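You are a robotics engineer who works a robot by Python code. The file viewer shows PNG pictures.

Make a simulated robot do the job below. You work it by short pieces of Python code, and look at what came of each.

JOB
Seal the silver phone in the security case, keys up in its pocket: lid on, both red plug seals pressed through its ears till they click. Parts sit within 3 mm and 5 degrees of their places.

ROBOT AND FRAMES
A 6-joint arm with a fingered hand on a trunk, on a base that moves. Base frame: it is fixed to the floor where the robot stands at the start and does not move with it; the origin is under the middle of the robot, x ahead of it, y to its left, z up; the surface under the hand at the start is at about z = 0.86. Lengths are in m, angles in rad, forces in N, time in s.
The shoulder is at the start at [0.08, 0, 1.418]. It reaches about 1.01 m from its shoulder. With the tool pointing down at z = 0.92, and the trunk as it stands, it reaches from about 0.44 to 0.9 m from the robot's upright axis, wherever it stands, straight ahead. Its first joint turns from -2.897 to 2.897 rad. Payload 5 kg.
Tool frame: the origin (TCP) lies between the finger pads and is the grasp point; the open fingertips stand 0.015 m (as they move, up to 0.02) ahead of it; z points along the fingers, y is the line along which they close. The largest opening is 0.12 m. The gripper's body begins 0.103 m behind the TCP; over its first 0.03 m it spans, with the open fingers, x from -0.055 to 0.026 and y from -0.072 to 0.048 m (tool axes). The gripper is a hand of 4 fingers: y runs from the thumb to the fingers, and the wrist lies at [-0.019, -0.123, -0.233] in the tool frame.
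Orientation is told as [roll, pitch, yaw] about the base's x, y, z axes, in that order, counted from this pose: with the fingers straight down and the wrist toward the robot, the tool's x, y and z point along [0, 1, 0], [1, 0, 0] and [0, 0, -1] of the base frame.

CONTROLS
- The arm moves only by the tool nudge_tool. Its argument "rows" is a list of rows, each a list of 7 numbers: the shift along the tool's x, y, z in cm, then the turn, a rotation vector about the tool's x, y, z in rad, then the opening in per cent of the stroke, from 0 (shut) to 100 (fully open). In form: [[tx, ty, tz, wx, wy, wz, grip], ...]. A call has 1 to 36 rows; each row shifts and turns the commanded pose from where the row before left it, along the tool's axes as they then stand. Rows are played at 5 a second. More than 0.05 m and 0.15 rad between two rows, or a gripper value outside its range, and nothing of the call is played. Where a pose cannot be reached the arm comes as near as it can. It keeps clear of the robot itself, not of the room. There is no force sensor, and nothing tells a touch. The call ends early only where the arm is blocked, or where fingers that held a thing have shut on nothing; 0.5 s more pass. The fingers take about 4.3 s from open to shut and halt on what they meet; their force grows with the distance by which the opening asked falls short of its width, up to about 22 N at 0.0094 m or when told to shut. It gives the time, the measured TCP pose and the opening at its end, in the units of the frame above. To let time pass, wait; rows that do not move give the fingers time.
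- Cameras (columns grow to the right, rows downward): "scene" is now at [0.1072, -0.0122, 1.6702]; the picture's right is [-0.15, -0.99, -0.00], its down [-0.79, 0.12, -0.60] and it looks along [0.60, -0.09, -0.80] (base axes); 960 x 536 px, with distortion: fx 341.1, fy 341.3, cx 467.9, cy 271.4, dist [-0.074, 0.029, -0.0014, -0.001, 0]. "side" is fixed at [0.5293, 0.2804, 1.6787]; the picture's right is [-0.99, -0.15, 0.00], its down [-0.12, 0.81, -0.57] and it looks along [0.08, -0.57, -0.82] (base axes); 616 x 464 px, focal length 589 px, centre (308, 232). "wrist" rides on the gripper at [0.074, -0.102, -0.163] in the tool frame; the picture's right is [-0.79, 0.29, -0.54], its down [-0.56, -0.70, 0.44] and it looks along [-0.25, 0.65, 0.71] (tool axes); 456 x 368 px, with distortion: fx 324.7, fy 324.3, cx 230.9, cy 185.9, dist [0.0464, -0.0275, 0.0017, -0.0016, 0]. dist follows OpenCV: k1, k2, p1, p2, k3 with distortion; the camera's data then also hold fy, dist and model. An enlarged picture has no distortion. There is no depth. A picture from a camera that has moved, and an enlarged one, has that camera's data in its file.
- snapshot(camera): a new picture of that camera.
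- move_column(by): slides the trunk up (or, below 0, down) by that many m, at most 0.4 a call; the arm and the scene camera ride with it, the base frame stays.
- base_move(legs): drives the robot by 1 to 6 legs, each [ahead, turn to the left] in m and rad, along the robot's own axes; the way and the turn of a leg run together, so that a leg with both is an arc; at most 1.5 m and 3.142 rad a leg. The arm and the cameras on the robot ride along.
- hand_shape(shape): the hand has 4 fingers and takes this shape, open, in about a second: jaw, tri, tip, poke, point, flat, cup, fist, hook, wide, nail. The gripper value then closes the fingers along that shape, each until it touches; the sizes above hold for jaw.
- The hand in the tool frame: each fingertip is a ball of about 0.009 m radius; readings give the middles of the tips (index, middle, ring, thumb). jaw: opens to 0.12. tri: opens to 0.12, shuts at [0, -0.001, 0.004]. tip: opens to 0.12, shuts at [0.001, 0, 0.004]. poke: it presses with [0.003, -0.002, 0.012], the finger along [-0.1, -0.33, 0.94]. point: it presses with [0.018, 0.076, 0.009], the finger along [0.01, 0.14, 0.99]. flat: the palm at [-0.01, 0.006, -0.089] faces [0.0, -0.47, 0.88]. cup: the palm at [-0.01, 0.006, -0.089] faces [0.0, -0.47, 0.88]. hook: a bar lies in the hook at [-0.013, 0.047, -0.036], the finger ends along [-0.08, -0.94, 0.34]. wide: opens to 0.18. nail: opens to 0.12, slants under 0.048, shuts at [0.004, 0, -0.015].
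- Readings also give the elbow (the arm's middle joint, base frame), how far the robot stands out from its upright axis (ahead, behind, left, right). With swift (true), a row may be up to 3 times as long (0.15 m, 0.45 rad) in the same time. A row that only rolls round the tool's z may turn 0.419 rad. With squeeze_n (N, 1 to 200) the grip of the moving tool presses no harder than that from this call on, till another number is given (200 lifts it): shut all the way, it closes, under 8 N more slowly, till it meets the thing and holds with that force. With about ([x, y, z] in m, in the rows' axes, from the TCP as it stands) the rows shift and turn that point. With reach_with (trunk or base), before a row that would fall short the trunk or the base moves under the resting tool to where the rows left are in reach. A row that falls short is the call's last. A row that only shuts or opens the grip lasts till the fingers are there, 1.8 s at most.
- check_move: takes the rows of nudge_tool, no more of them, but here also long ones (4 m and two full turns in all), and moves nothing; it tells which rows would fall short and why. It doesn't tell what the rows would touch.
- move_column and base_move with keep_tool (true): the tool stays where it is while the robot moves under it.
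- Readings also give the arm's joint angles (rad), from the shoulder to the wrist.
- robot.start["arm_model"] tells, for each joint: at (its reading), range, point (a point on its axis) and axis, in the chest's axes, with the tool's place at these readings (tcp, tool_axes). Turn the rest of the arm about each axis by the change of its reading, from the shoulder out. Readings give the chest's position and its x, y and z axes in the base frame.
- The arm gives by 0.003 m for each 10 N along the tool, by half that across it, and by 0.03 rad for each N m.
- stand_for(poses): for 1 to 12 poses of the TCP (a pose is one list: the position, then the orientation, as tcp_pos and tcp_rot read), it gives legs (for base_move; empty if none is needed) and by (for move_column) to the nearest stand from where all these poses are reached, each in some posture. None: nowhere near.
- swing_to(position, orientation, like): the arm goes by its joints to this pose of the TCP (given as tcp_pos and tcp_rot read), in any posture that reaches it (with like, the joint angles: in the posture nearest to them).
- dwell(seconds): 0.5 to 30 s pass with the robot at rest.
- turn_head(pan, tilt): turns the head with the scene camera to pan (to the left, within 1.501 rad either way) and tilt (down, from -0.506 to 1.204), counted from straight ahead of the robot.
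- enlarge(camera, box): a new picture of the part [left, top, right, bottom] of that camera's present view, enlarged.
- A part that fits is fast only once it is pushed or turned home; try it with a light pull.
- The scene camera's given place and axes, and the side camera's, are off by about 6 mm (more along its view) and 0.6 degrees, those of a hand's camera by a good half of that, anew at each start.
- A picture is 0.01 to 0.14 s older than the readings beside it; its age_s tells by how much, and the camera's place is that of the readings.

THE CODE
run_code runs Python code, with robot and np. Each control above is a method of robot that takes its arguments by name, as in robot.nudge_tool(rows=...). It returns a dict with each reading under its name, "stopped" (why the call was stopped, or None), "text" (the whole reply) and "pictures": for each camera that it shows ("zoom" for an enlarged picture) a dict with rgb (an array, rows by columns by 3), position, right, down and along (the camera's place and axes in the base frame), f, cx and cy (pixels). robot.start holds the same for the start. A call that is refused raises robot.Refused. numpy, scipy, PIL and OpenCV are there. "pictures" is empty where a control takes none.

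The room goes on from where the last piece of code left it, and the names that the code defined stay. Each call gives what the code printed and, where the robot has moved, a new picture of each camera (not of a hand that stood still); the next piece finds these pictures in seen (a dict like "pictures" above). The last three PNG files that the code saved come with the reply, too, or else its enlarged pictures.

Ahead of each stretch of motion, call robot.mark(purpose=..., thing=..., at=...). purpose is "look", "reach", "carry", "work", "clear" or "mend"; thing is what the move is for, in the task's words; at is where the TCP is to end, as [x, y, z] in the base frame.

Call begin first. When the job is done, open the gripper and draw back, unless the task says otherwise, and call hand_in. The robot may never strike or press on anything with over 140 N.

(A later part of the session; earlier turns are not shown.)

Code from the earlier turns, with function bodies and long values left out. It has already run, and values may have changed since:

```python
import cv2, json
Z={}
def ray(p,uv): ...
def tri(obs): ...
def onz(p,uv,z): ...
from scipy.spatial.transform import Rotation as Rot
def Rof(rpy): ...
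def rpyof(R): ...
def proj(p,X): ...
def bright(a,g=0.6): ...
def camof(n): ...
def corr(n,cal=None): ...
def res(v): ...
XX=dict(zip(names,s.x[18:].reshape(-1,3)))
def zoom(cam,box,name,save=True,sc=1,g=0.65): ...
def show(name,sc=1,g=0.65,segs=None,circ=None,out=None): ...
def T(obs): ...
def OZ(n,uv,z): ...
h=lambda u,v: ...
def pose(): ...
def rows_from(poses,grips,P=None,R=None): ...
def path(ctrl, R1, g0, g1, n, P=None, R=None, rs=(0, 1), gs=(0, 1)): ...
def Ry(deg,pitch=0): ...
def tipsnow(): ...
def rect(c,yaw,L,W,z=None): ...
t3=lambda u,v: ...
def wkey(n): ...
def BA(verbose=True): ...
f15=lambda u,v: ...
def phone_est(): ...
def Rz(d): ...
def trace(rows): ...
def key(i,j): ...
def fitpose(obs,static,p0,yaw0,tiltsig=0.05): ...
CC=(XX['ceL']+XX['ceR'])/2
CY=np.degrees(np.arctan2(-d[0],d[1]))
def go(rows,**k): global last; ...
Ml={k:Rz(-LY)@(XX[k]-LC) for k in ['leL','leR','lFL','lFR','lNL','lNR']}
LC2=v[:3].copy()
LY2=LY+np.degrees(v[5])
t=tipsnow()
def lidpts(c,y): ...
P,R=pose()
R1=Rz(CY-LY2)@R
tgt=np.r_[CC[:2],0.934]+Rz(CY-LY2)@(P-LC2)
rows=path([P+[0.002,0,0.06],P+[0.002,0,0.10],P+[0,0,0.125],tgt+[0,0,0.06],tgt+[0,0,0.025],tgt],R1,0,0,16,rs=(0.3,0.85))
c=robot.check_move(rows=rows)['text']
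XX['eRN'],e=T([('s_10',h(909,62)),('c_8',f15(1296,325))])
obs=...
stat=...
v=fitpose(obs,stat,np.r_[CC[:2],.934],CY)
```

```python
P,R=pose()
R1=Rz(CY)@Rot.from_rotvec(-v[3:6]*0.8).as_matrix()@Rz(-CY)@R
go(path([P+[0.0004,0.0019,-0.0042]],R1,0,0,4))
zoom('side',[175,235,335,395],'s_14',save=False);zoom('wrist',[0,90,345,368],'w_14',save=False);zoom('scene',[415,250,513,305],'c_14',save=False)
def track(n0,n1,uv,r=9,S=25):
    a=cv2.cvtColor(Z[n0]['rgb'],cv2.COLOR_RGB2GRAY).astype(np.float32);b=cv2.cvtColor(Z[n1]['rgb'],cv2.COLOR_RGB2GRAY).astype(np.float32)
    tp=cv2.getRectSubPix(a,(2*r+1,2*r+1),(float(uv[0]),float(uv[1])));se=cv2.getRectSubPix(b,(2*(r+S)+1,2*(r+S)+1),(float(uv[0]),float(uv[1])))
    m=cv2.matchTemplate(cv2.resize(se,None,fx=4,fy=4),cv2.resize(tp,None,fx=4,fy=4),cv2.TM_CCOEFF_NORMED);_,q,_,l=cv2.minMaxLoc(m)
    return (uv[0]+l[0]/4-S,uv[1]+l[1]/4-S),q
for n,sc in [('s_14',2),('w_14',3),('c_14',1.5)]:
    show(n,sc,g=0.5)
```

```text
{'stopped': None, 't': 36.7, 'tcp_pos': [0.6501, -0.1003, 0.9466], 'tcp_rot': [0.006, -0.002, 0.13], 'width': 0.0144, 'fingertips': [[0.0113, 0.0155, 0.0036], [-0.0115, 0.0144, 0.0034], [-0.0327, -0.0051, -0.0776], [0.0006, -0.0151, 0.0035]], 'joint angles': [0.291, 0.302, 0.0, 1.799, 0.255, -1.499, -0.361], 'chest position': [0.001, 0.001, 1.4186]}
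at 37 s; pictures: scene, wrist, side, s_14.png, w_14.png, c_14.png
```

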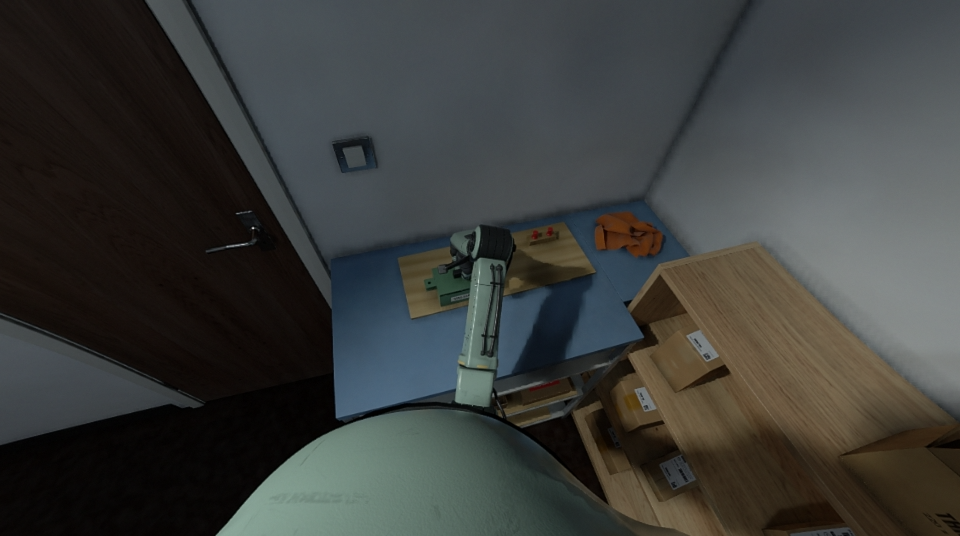

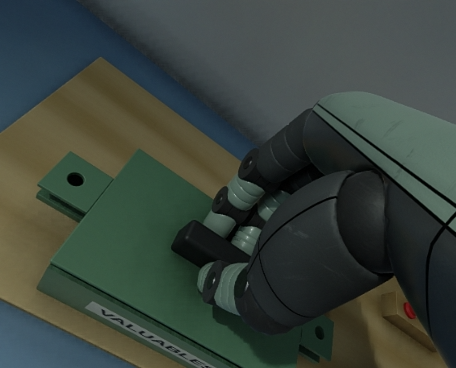

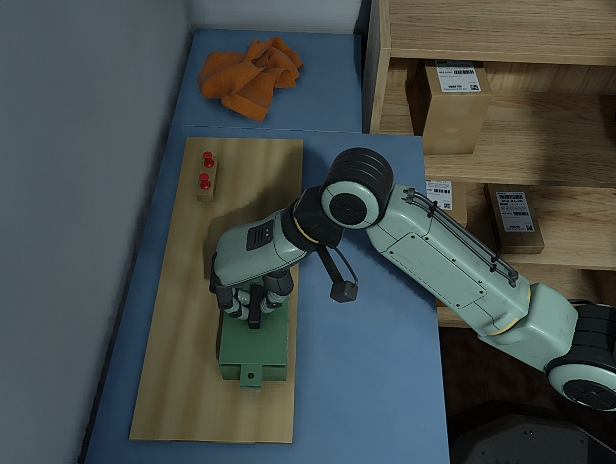

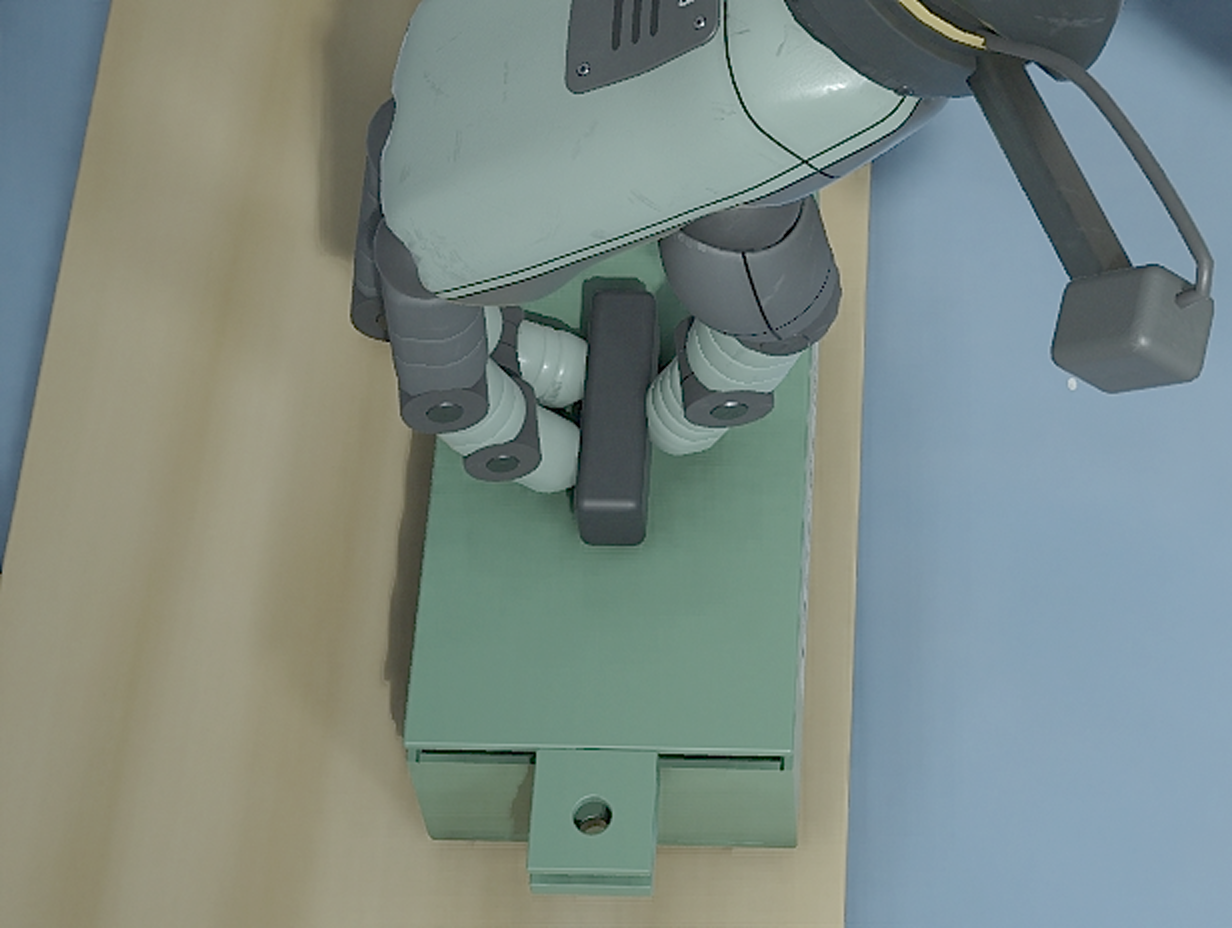

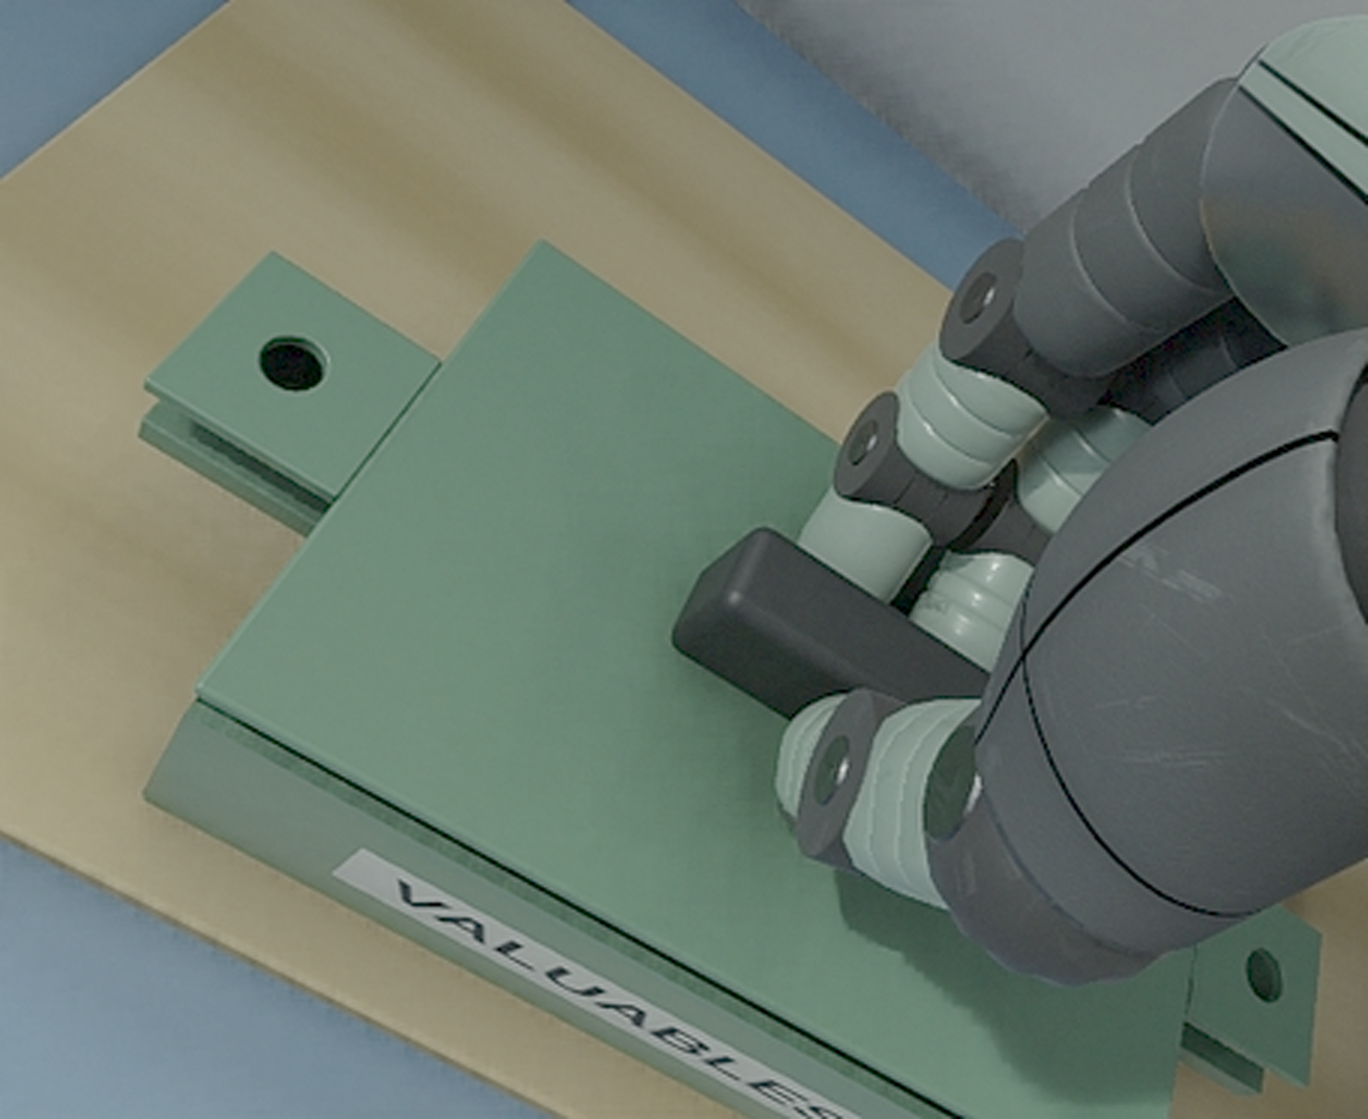

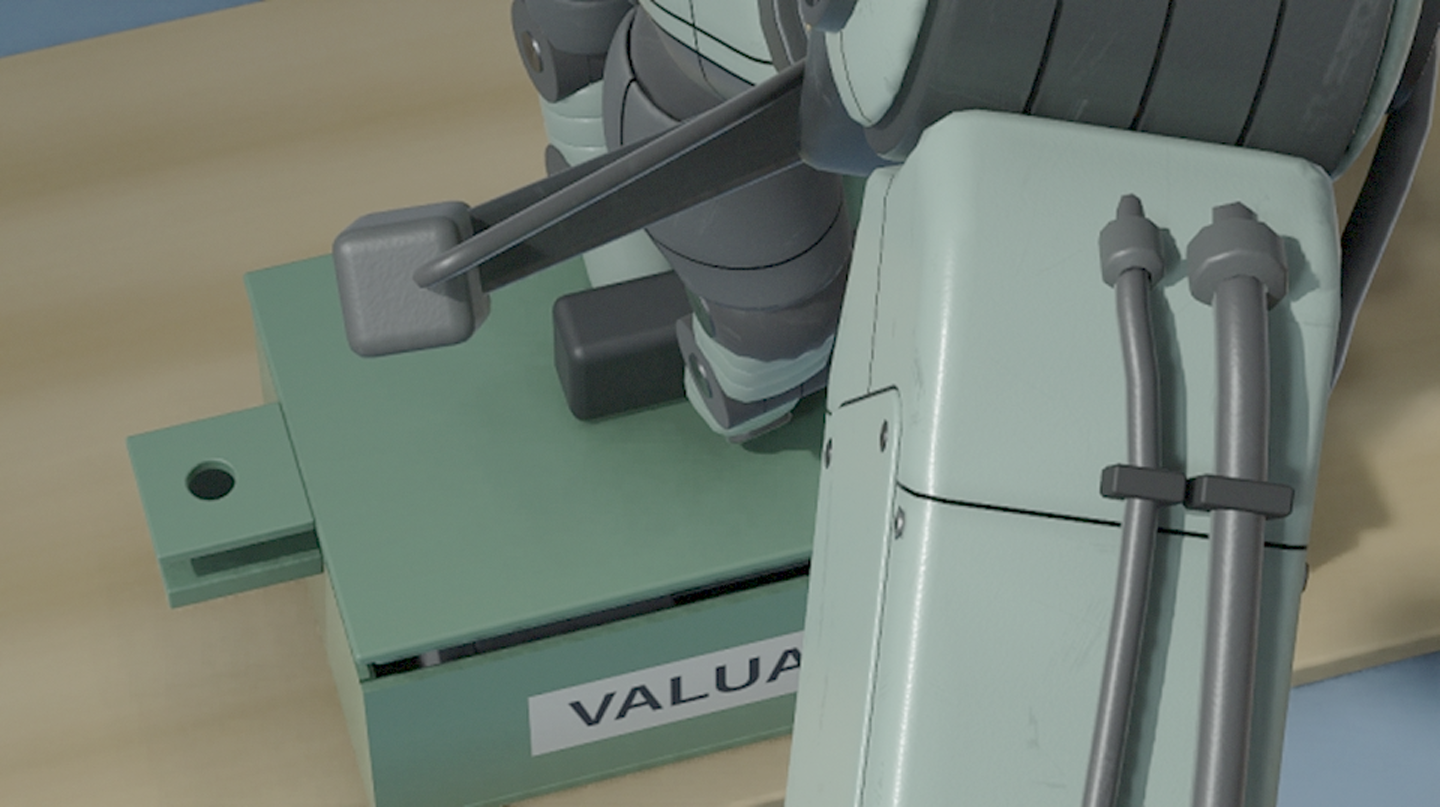

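```python
obs=[('s_14',h(592.5,815.5),Ml['leL']),('s_14',h(404,743),Ml['lFL']),('s_14',h(792,750),Ml['lNL']),('c_14',f15(211,479.5),Ml['leL']),('c_14',f15(245,274),Ml['lFL']),('c_14',f15(357,657),Ml['lNL'])]+[('w_14',uv,m) for n,uv,m in obs if n[0]=='w']
stat=[('w_14',t3(192,706),XX['cD']),('w_14',t3(143,419),XX['eLN']),('w_14',t3(1262,1090),XX['eRN'])]
v=fitpose(obs,stat,np.r_[CC[:2],.93],CY);off=v[:3]-CC;print('offset',off)
if np.linalg.norm(off[:2])<0.001:
    P,R=pose();d=np.r_[-off[:2]*0.8,0]
    go(path([P+d,P+d+[0,0,-(off[2]-0.003)-0.0015]],R,0,0,5))
    zoom('side',[175,235,335,395],'s_15',save=False);zoom('wrist',[0,90,345,368],'w_15',save=False);zoom('scene',[415,250,513,305],'c_15',save=False)
    for n,sc in [('s_15',2),('w_15',3),('c_15',1.5)]:
        show(n,sc,g=0.5)
```

```text
cost 7.6 pos [ 0.6509 -0.0991  0.9298] rot deg [ 0.0673 -0.1612  0.0874] woff [-0.0003  0.0011 -0.0006 -0.0008 -0.0002 -0.0002]
[ 0.5  0.2  1.4 -0.1  0.   1.  -0.3  0.2  0.5 -0.3 -0.1 -0.3 -0.   0.2 -0.1 -0.5  0.3 -0.1  0.6 -0.4 -1.9  0.6 -0.   0.4  0.5  0.8]
offset [-0.0003  0.0006  0.0114]
{'stopped': None, 't': 37.9, 'tcp_pos': [0.6511, -0.0981, 0.938], 'tcp_rot': [0.004, -0.004, 0.13], 'width': 0.0143, 'fingertips': [[0.0107, 0.0139, 0.0036], [-0.0115, 0.0144, 0.0034], [-0.0327, -0.0051, -0.0776], [-0.0002, -0.0165, 0.0026]], 'joint angles': [0.293, 0.291, 0.0, 1.784, 0.257, -1.473, -0.368], 'chest position': [0.001, 0.0011, 1.4187]}
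at 38 s; pictures: scene, wrist, side, s_15.png, w_15.png, c_15.png
```

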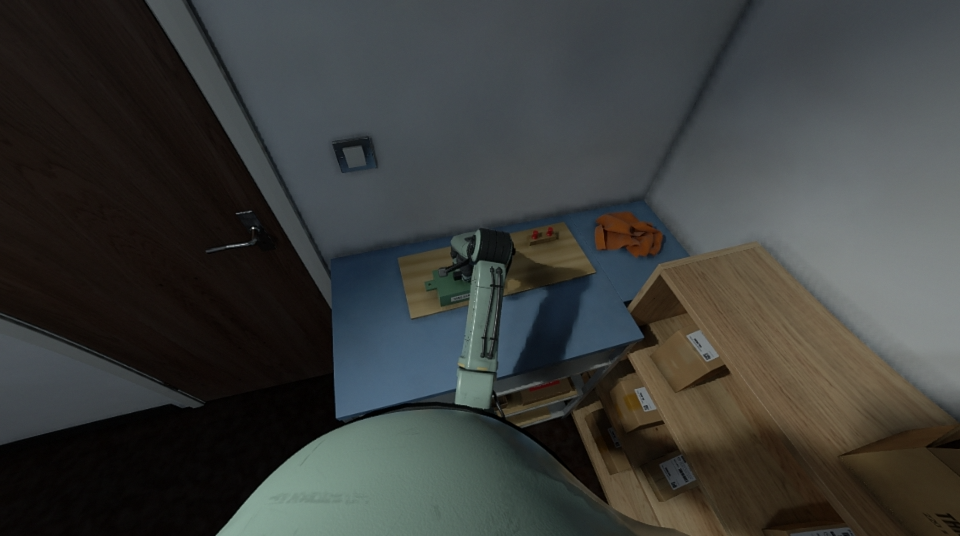

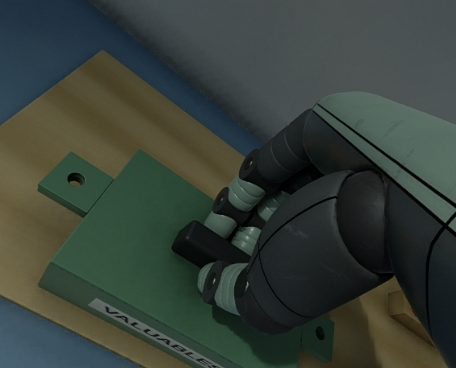

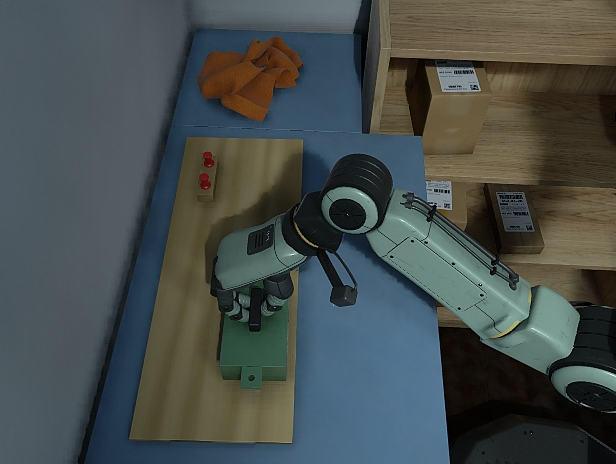

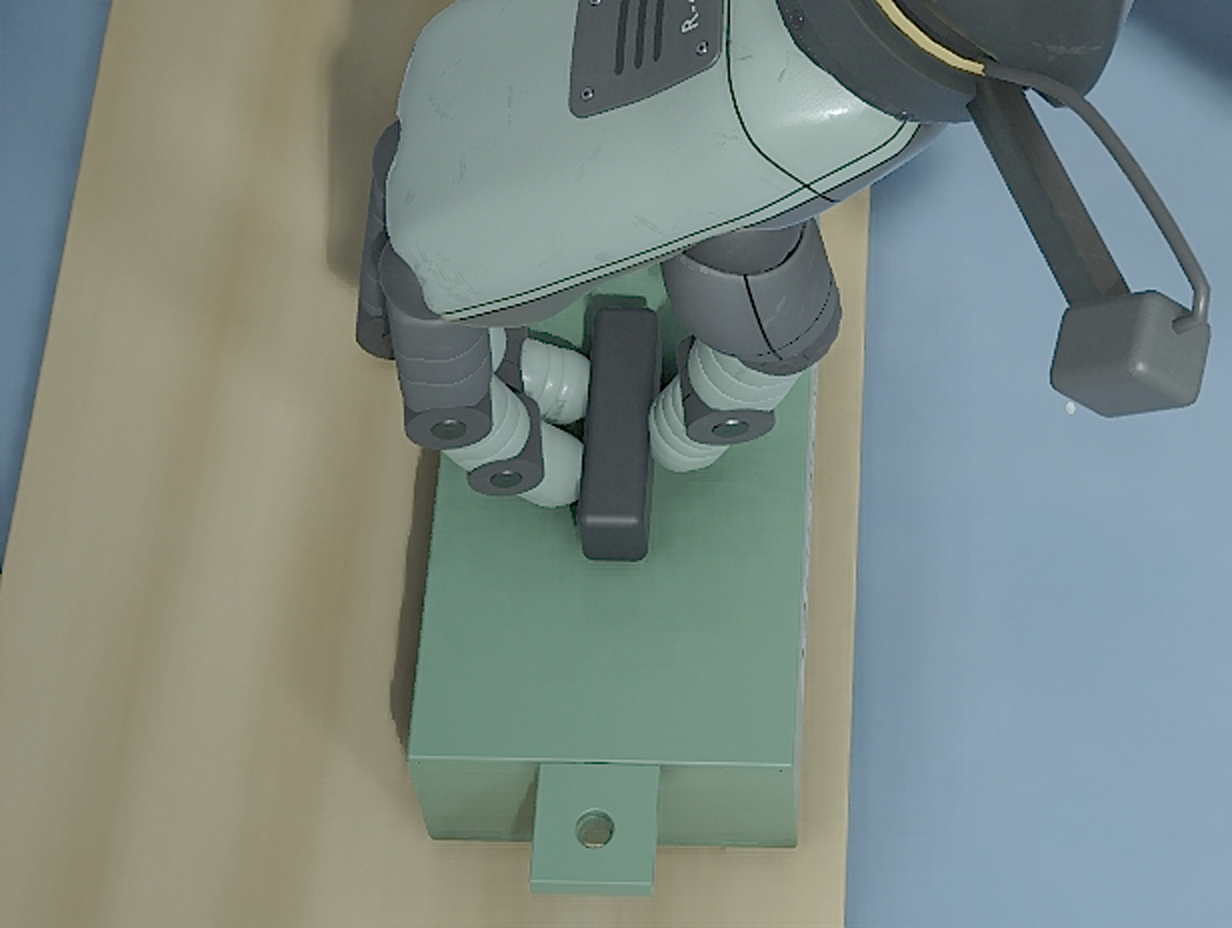

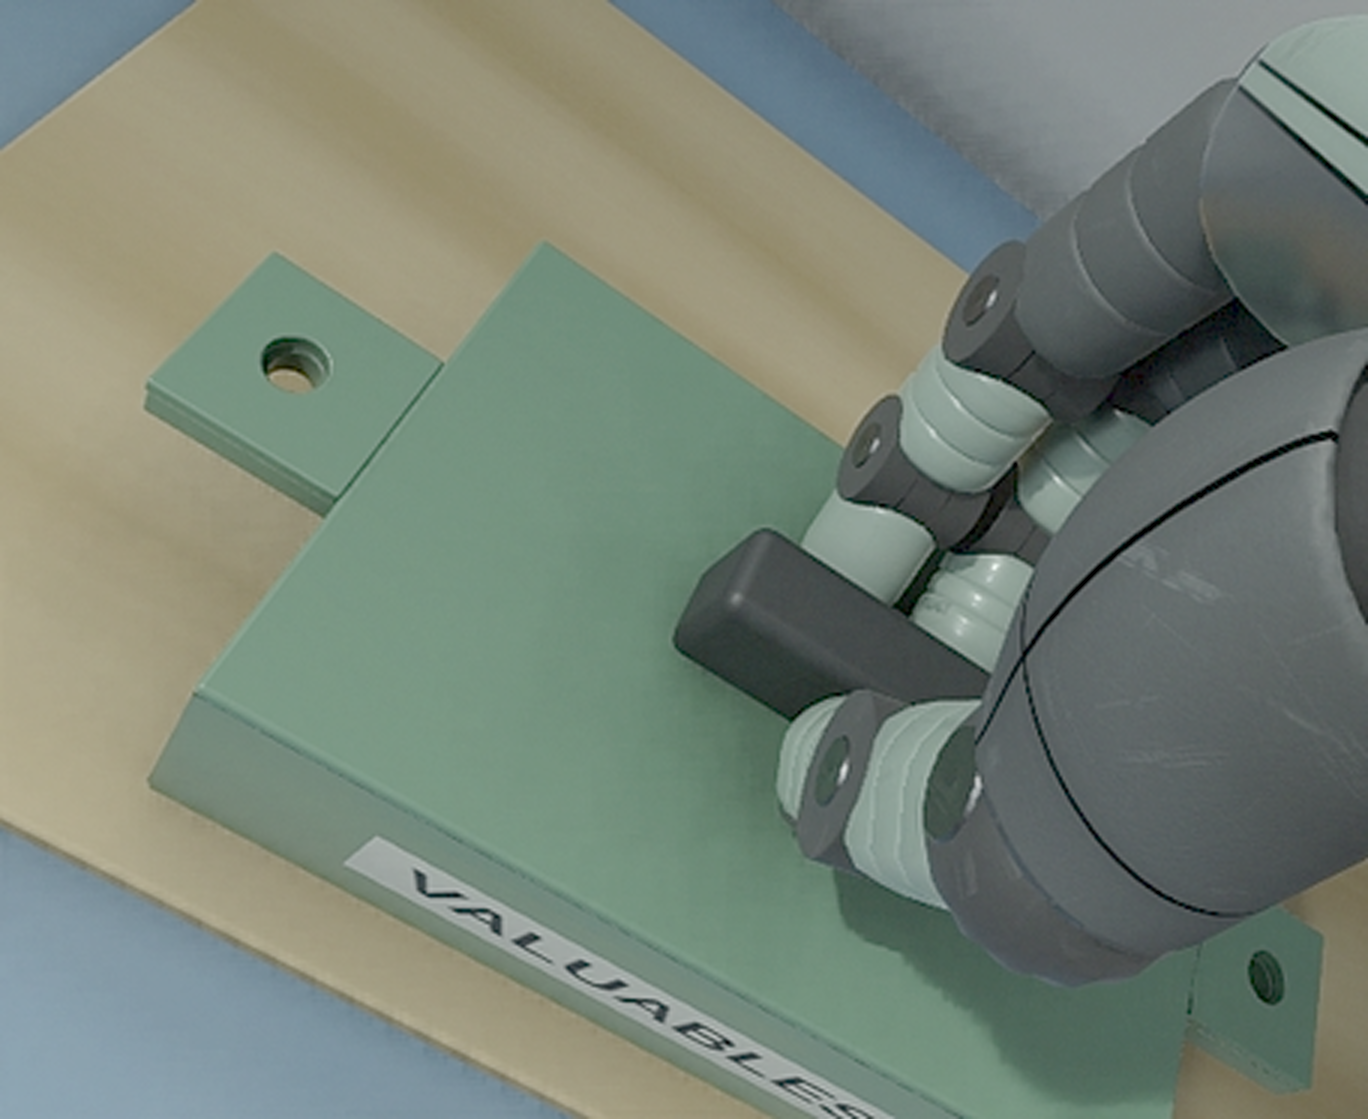

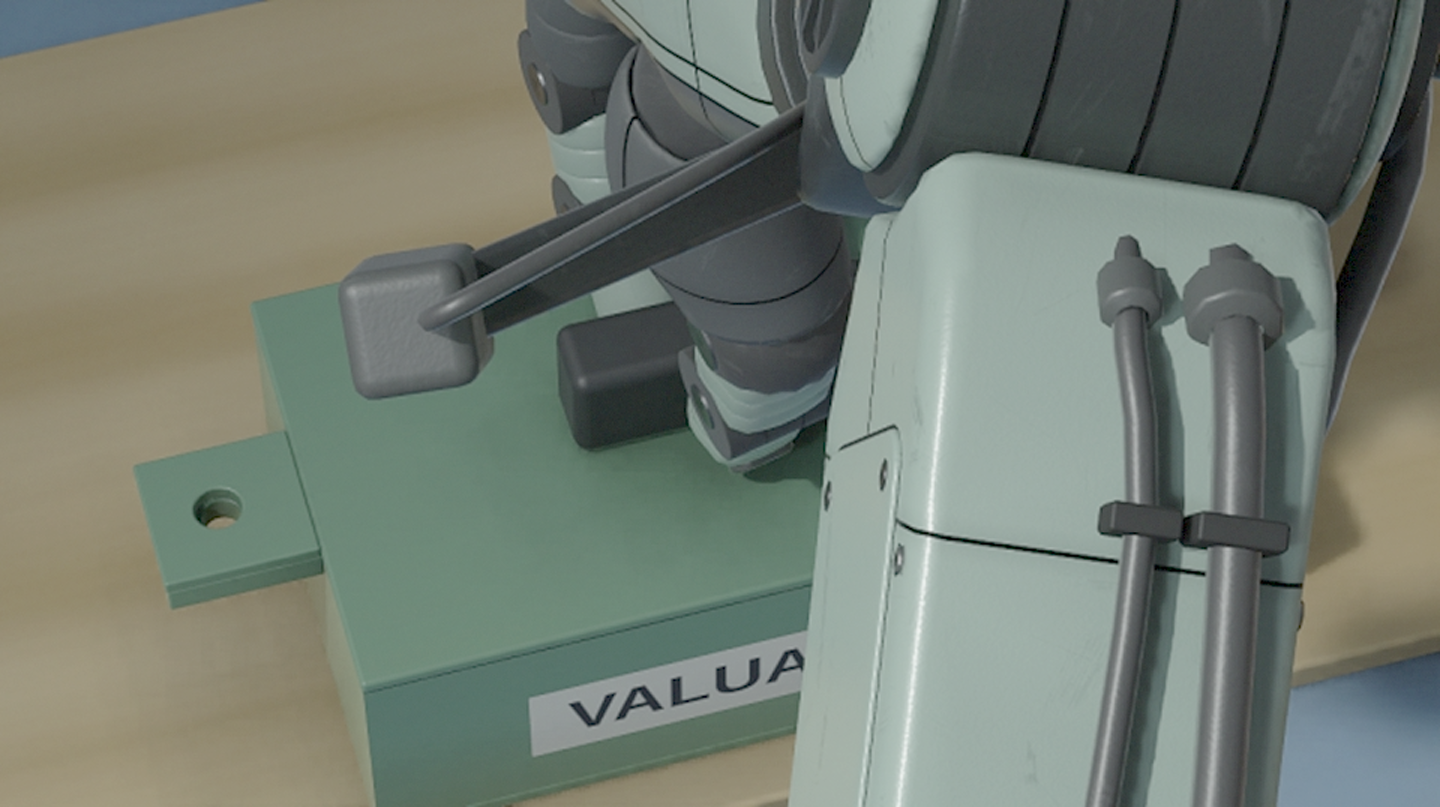

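```python
S1=XX['s1'].copy();S2=XX['s2'].copy()
robot.mark(purpose='clear',thing='lid',at=[0.651,-0.099,0.98])
go([[0,0,-0.05,0,0,0,20],[0,0,0,0,0,0,26]])
P,R=pose();Rs=Ry(-3)
tgt=np.r_[S1[:2],0.933]-Rs@np.array([0.001,0.0025,0])
rows=path([P+[0,0,0.06],P+[0,0,0.10],tgt+[0,0,0.11],tgt+[0,0,0.05],tgt],Rs,26,26,16,rs=(0.15,0.85))
print(trace(rows));c=robot.check_move(rows=rows+[[0,0,2.8,0,0,0,26]])['text'];print(c)
if c.startswith('every'):
    robot.mark(purpose='reach',thing='first red plug seal',at=[float(tgt[0]),float(tgt[1]),0.906])
    go(rows)
    zoom('side',[150,135,253,212],'s_16',save=False);zoom('wrist',[130,180,316,330],'w_16',save=False);zoom('side',[175,235,335,395],'s_16b',save=False)
    t=tipsnow()
    for n,sc in [('s_16',2),('w_16',3),('s_16b',2)]:
        show(n,sc,g=0.5,circ=[(S1,.002),(S2,.002)]+[(x,.009) for x in t[[0,1,3]]])
```

```text
{'stopped': None, 't': 39.6, 'tcp_pos': [0.6509, -0.0981, 0.9376], 'tcp_rot': [0.004, -0.002, 0.13], 'width': 0.0322, 'fingertips': [[0.011, 0.0241, 0.0048], [-0.011, 0.0244, 0.0038], [-0.0327, -0.009, -0.0661], [0.0001, -0.0247, 0.0028]], 'joint angles': [0.293, 0.291, 0.0, 1.782, 0.257, -1.473, -0.368], 'chest position': [0.0007, 0.0011, 1.4187]}
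[[ 0.6509 -0.0981  0.9412]
 [ 0.651  -0.0984  0.9517]
 [ 0.6525 -0.101   0.9685]
 [ 0.6585 -0.1117  0.9877]
 [ 0.6701 -0.1324  1.0027]
 [ 0.685  -0.159   1.0121]
 [ 0.7019 -0.189   1.0171]
 [ 0.7195 -0.2206  1.0181]
 [ 0.7371 -0.252   1.0155]
 [ 0.7538 -0.2818  1.009 ]
 [ 0.7686 -0.3081  0.9982]
 [ 0.7799 -0.3284  0.9826]
 [ 0.7862 -0.3397  0.9637]
 [ 0.7881 -0.3429  0.9471]
 [ 0.7883 -0.3433  0.9366]
 [ 0.7883 -0.3433  0.933 ]]
every row is in reach
fingertips at the last pose, as now bent (base frame): [[0.813, -0.335, 0.9], [0.812, -0.357, 0.901], [0.778, -0.377, 0.971], [0.763, -0.343, 0.902]]
{'stopped': None, 't': 43.0, 'tcp_pos': [0.7888, -0.3454, 0.9321], 'tcp_rot': [-0.003, 0.006, -0.054], 'width': 0.0325, 'fingertips': [[0.011, 0.0241, 0.0048], [-0.012, 0.0246, 0.004], [-0.0335, -0.0087, -0.0652], [0.0002, -0.0263, 0.003]], 'joint angles': [0.548, 0.911, 0.0, 0.674, 0.337, -1.03, -0.586], 'chest position': [0.0008, 0.0009, 1.4187]}
at 43 s; pictures: scene, wrist, side, s_16.png, w_16.png, s_16b.png
```

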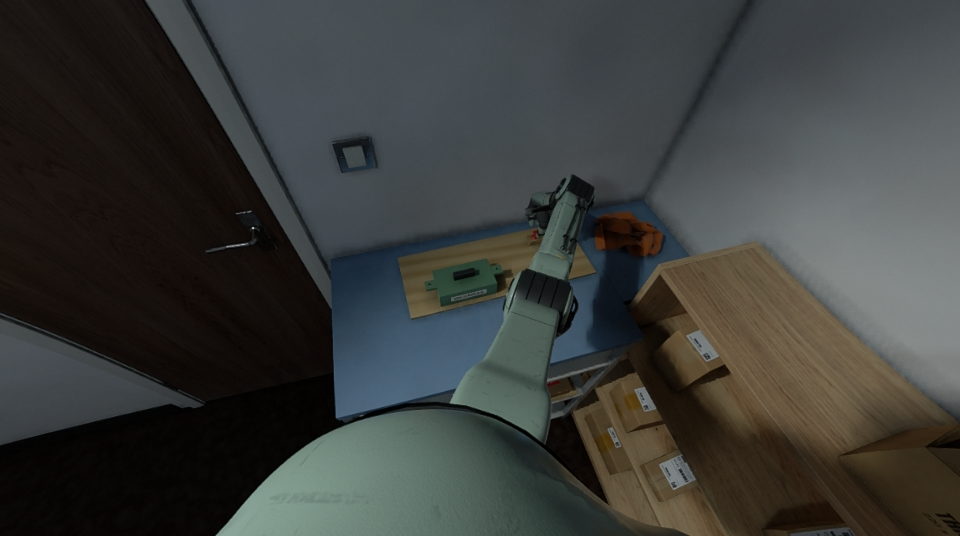

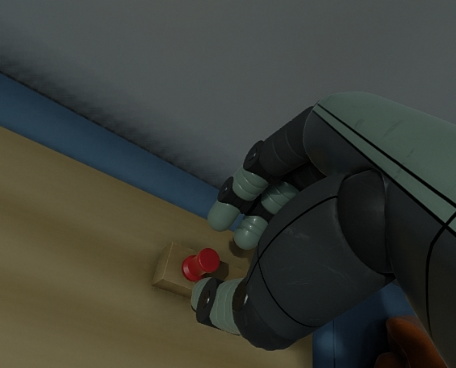

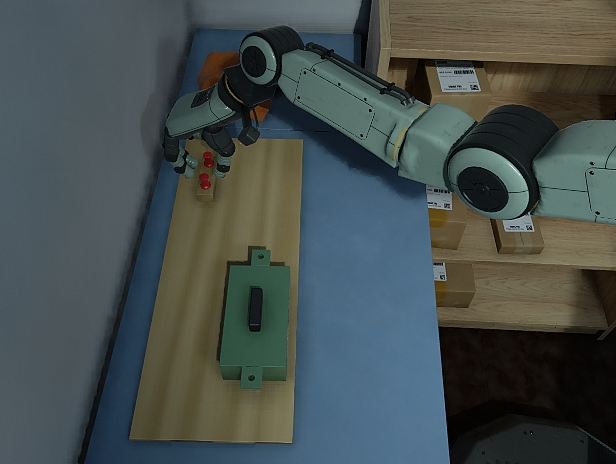

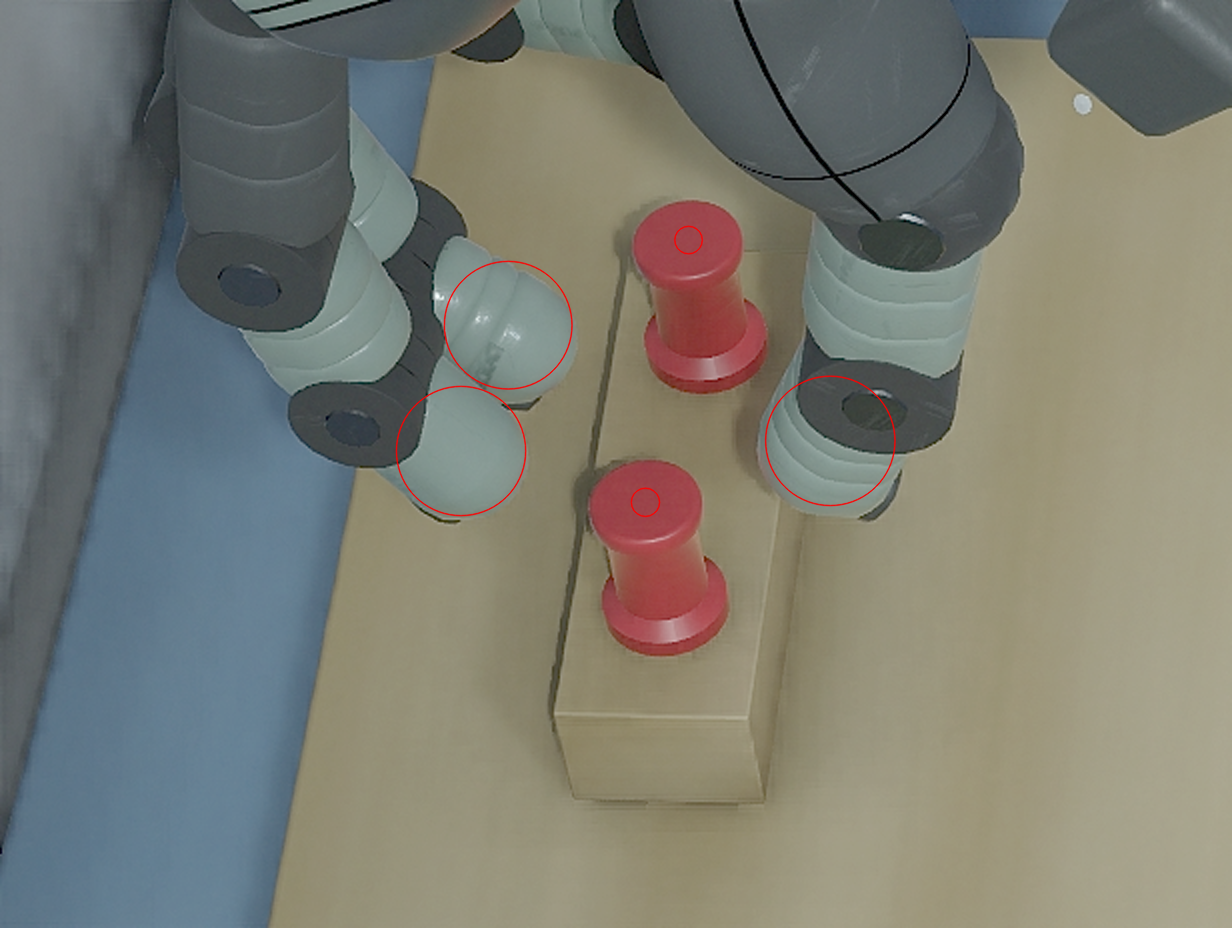

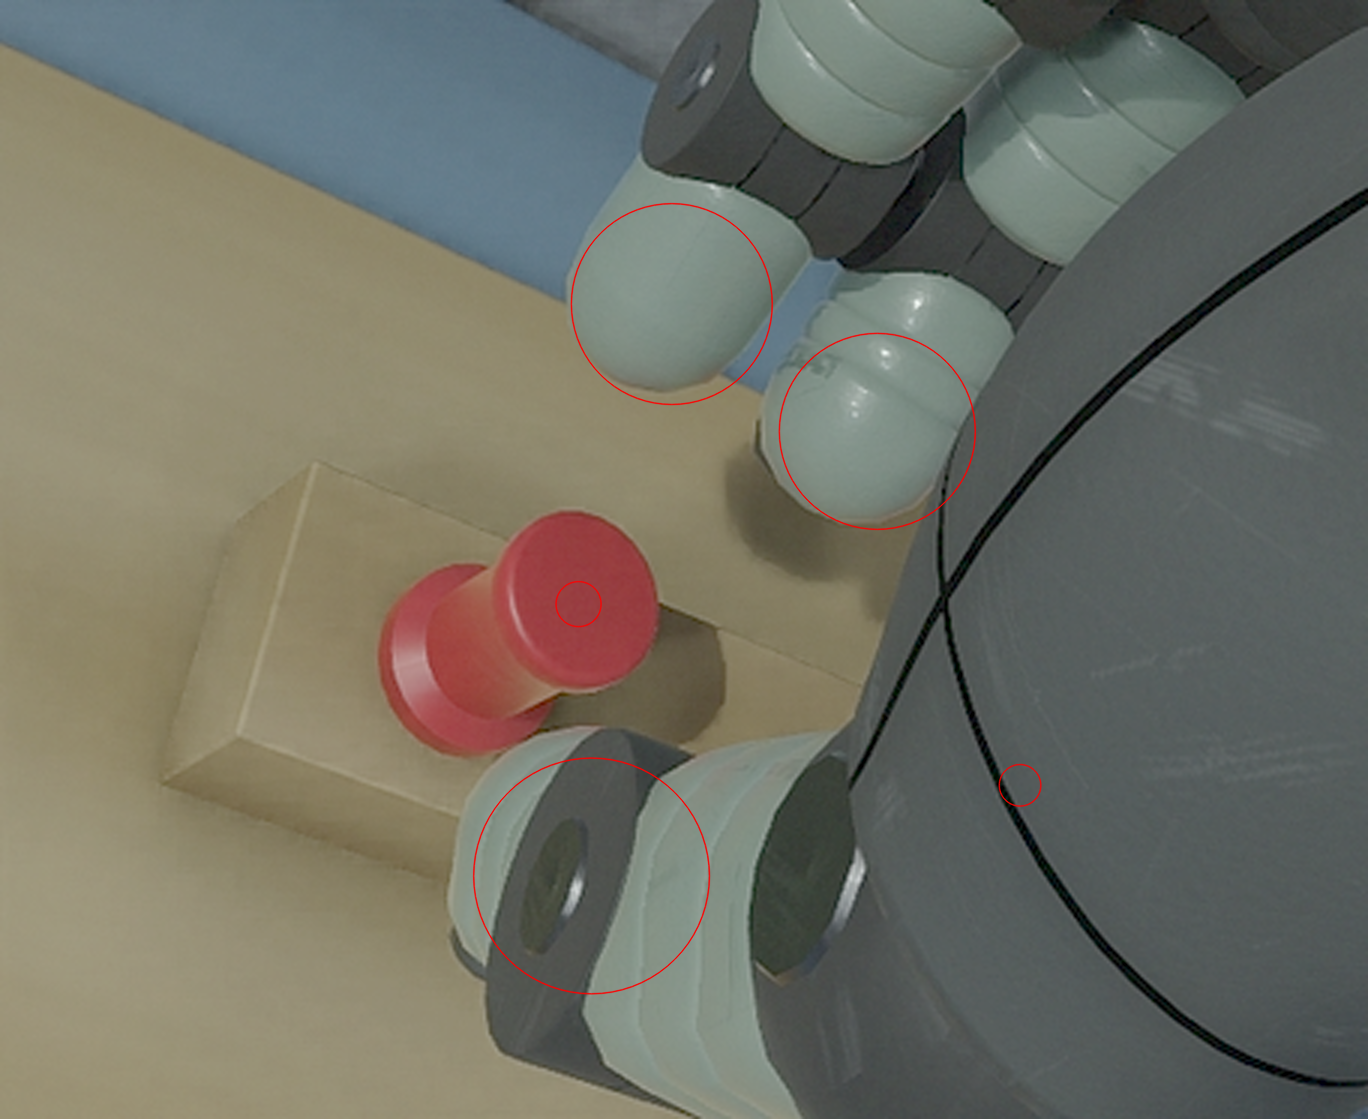

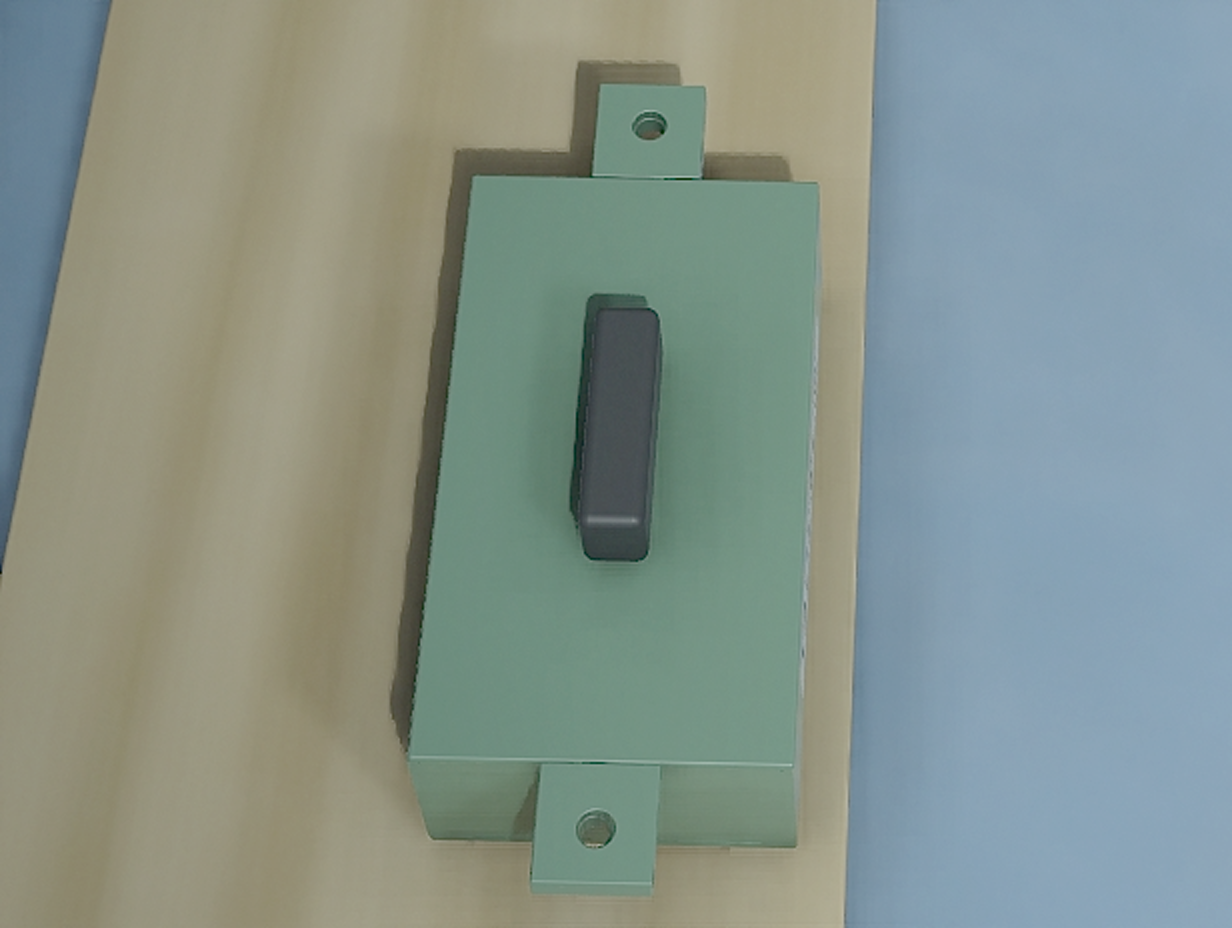

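```python
P,R=pose()
for k,o in {'top':[('s_16',h(646,503)),('w_16',t3(583,597))],'i':[('s_16',h(462,453)),('w_16',t3(664,294))],'m':[('s_16',h(512,338)),('w_16',t3(860,424))],'t':[('s_16',h(828,446)),('w_16',t3(572,880))],'tD':[('s_16',h(874,410)),('w_16',t3(555,886))],'blk':[('s_16',h(748,717)),('w_16',t3(240,737))]}.items():
    X,e=T(o);print(k,X,R.T@(X-P),e)
# profile: depth below the top, radius
PROF=[(0,.0068),(.0008,.0077),(.002,.0078),(.004,.0065),(.019,.0065),(.0213,.0089),(.0238,.0089)]
def rings(top,ax,prof=None,n=48):
    ax=ax/np.linalg.norm(ax);e1=np.cross(ax,[0,1,0]);e1/=np.linalg.norm(e1);e2=np.cross(ax,e1);a=np.linspace(0,2*np.pi,n+1)
    return [top-ax*d+r*(np.outer(np.cos(a),e1)+np.outer(np.sin(a),e2)) for d,r in (prof or PROF)]
top=T([('s_16',h(646,503)),('w_16',t3(583,597))])[0]
rg=rings(top,np.array([0,0,1.]))
show('s_16',2,segs=[rg[1],rg[5],rg[6]]);show('w_16',3,segs=[rg[1],rg[5],rg[6]])
HL=OZ('s_16b',h(596,829),0.9213);HR=OZ('s_16b',h(649.5,125),0.9213);print(HL,HR,XX['ceL'],XX['ceR'])
print(T([('s_15',h(595,828.5)),('c_15',f15(217.5,508))]))
```

```text
top [ 0.7909 -0.3421  0.9132] [0.0034 0.002  0.0189] [0.4, 0.4]
i [ 0.8125 -0.3339  0.929 ] [0.0128 0.0231 0.0029] [0.0, 0.0]
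m [ 0.8114 -0.356   0.9289] [-0.0094  0.0232  0.0031] [0.3, 0.3]
t [ 0.7621 -0.3426  0.9292] [ 0.0014 -0.0268  0.0031] [0.5, 0.5]
tD [ 0.7508 -0.3305  0.953 ] [ 0.0127 -0.0389 -0.0207] [0.2, 0.2]
blk [ 0.7751 -0.325   0.889 ] [ 0.0197 -0.0146  0.0431] [0.4, 0.4]
[ 0.6386 -0.0044  0.9213] [ 0.6636 -0.1945  0.9213] [ 0.6391 -0.0049  0.9183] [ 0.6635 -0.1946  0.9184]
(array([ 0.6389, -0.0047,  0.9206]), [0.1, 0.1])
at 43 s; pictures: s_16.png, w_16.png
```

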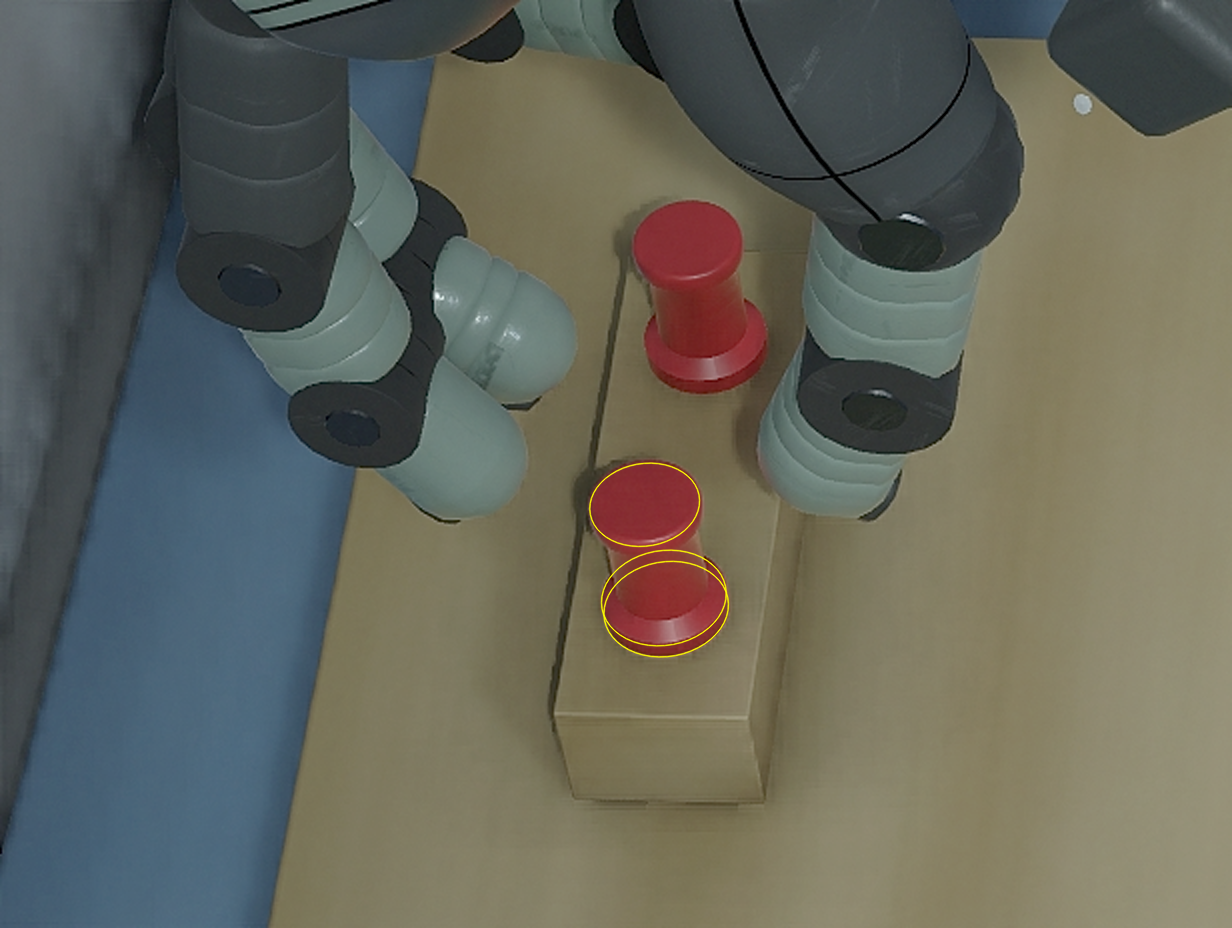

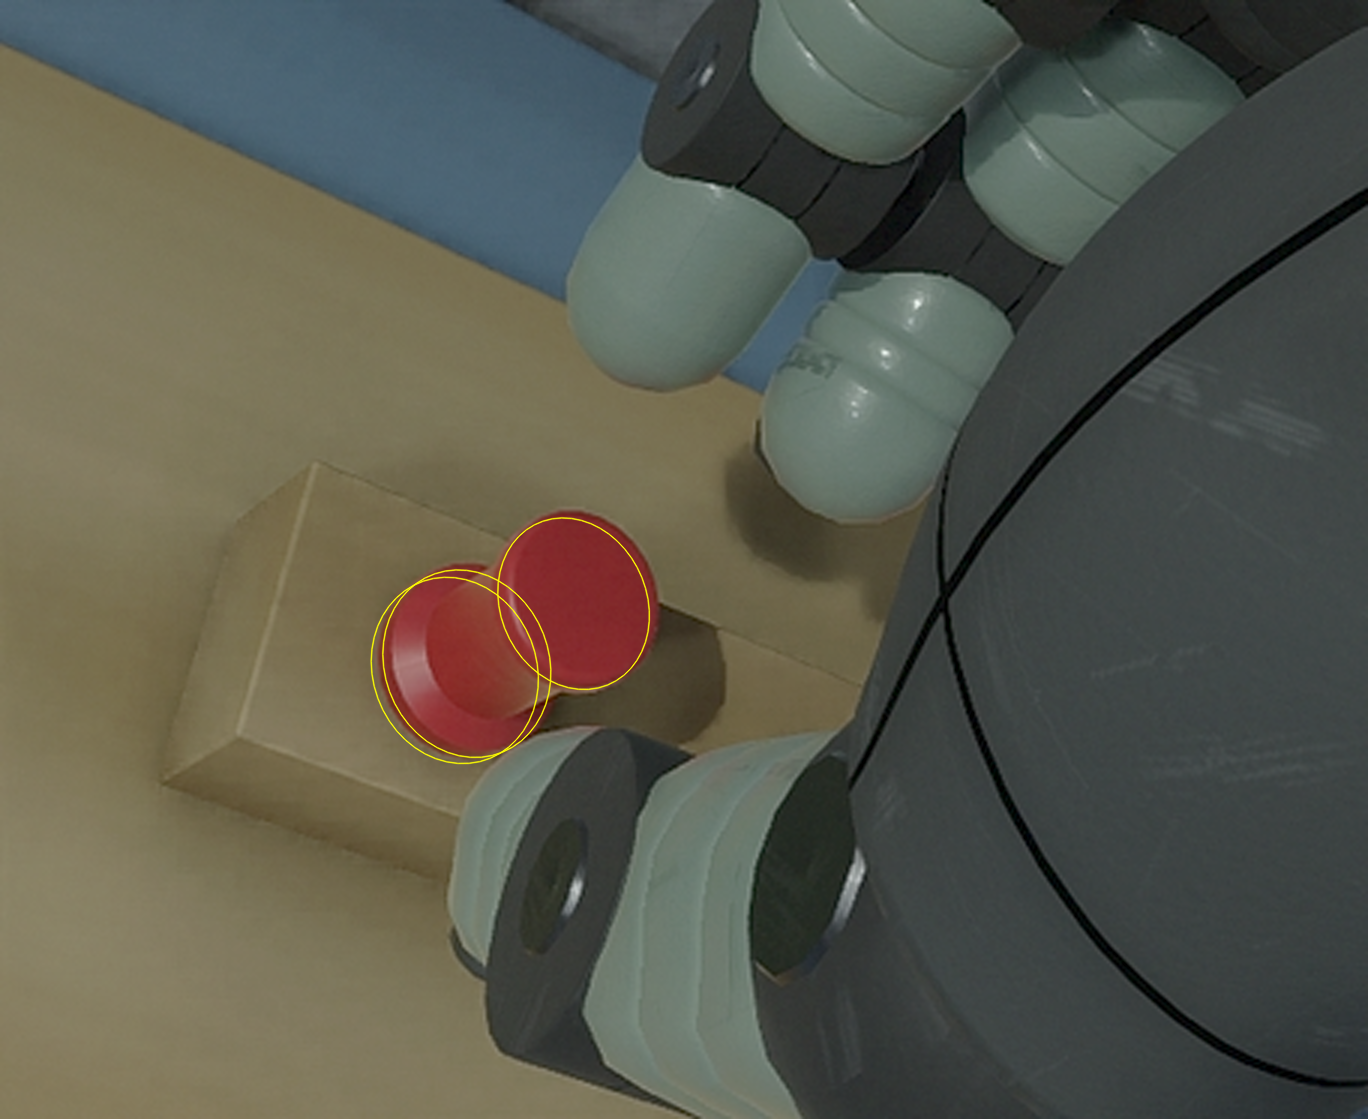

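```python
P,R=pose()
d=R@np.array([0.0018,0.0006,0])
go(path([P+d+[0,0,-0.008],P+d+[0,0,-0.027]],R,26,24,5))
def views(i,sbox,wbox=[130,180,316,330],cbox=None,**k):
    zoom('side',sbox,f's_{i}',save=False);show(f's_{i}',2,g=0.55,**k)
    zoom('wrist',wbox,f'w_{i}',save=False);show(f'w_{i}',3,g=0.55,**k)
    if cbox: zoom('scene',cbox,f'c_{i}',save=False);show(f'c_{i}',1,g=0.55,**k)
views(17,[150,135,253,212])
```

```text
{'stopped': None, 't': 44.3, 'tcp_pos': [0.79, -0.3424, 0.9071], 'tcp_rot': [-0.003, 0.004, -0.054], 'width': 0.0307, 'fingertips': [[0.0109, 0.0227, 0.005], [-0.0127, 0.024, 0.0033], [-0.0326, -0.008, -0.0654], [0.0, -0.0249, 0.0027]], 'joint angles': [0.545, 0.934, 0.0, 0.552, 0.356, -0.934, -0.623], 'chest position': [0.0007, 0.001, 1.4187]}
at 44 s; pictures: scene, wrist, side, s_17.png, w_17.png
```

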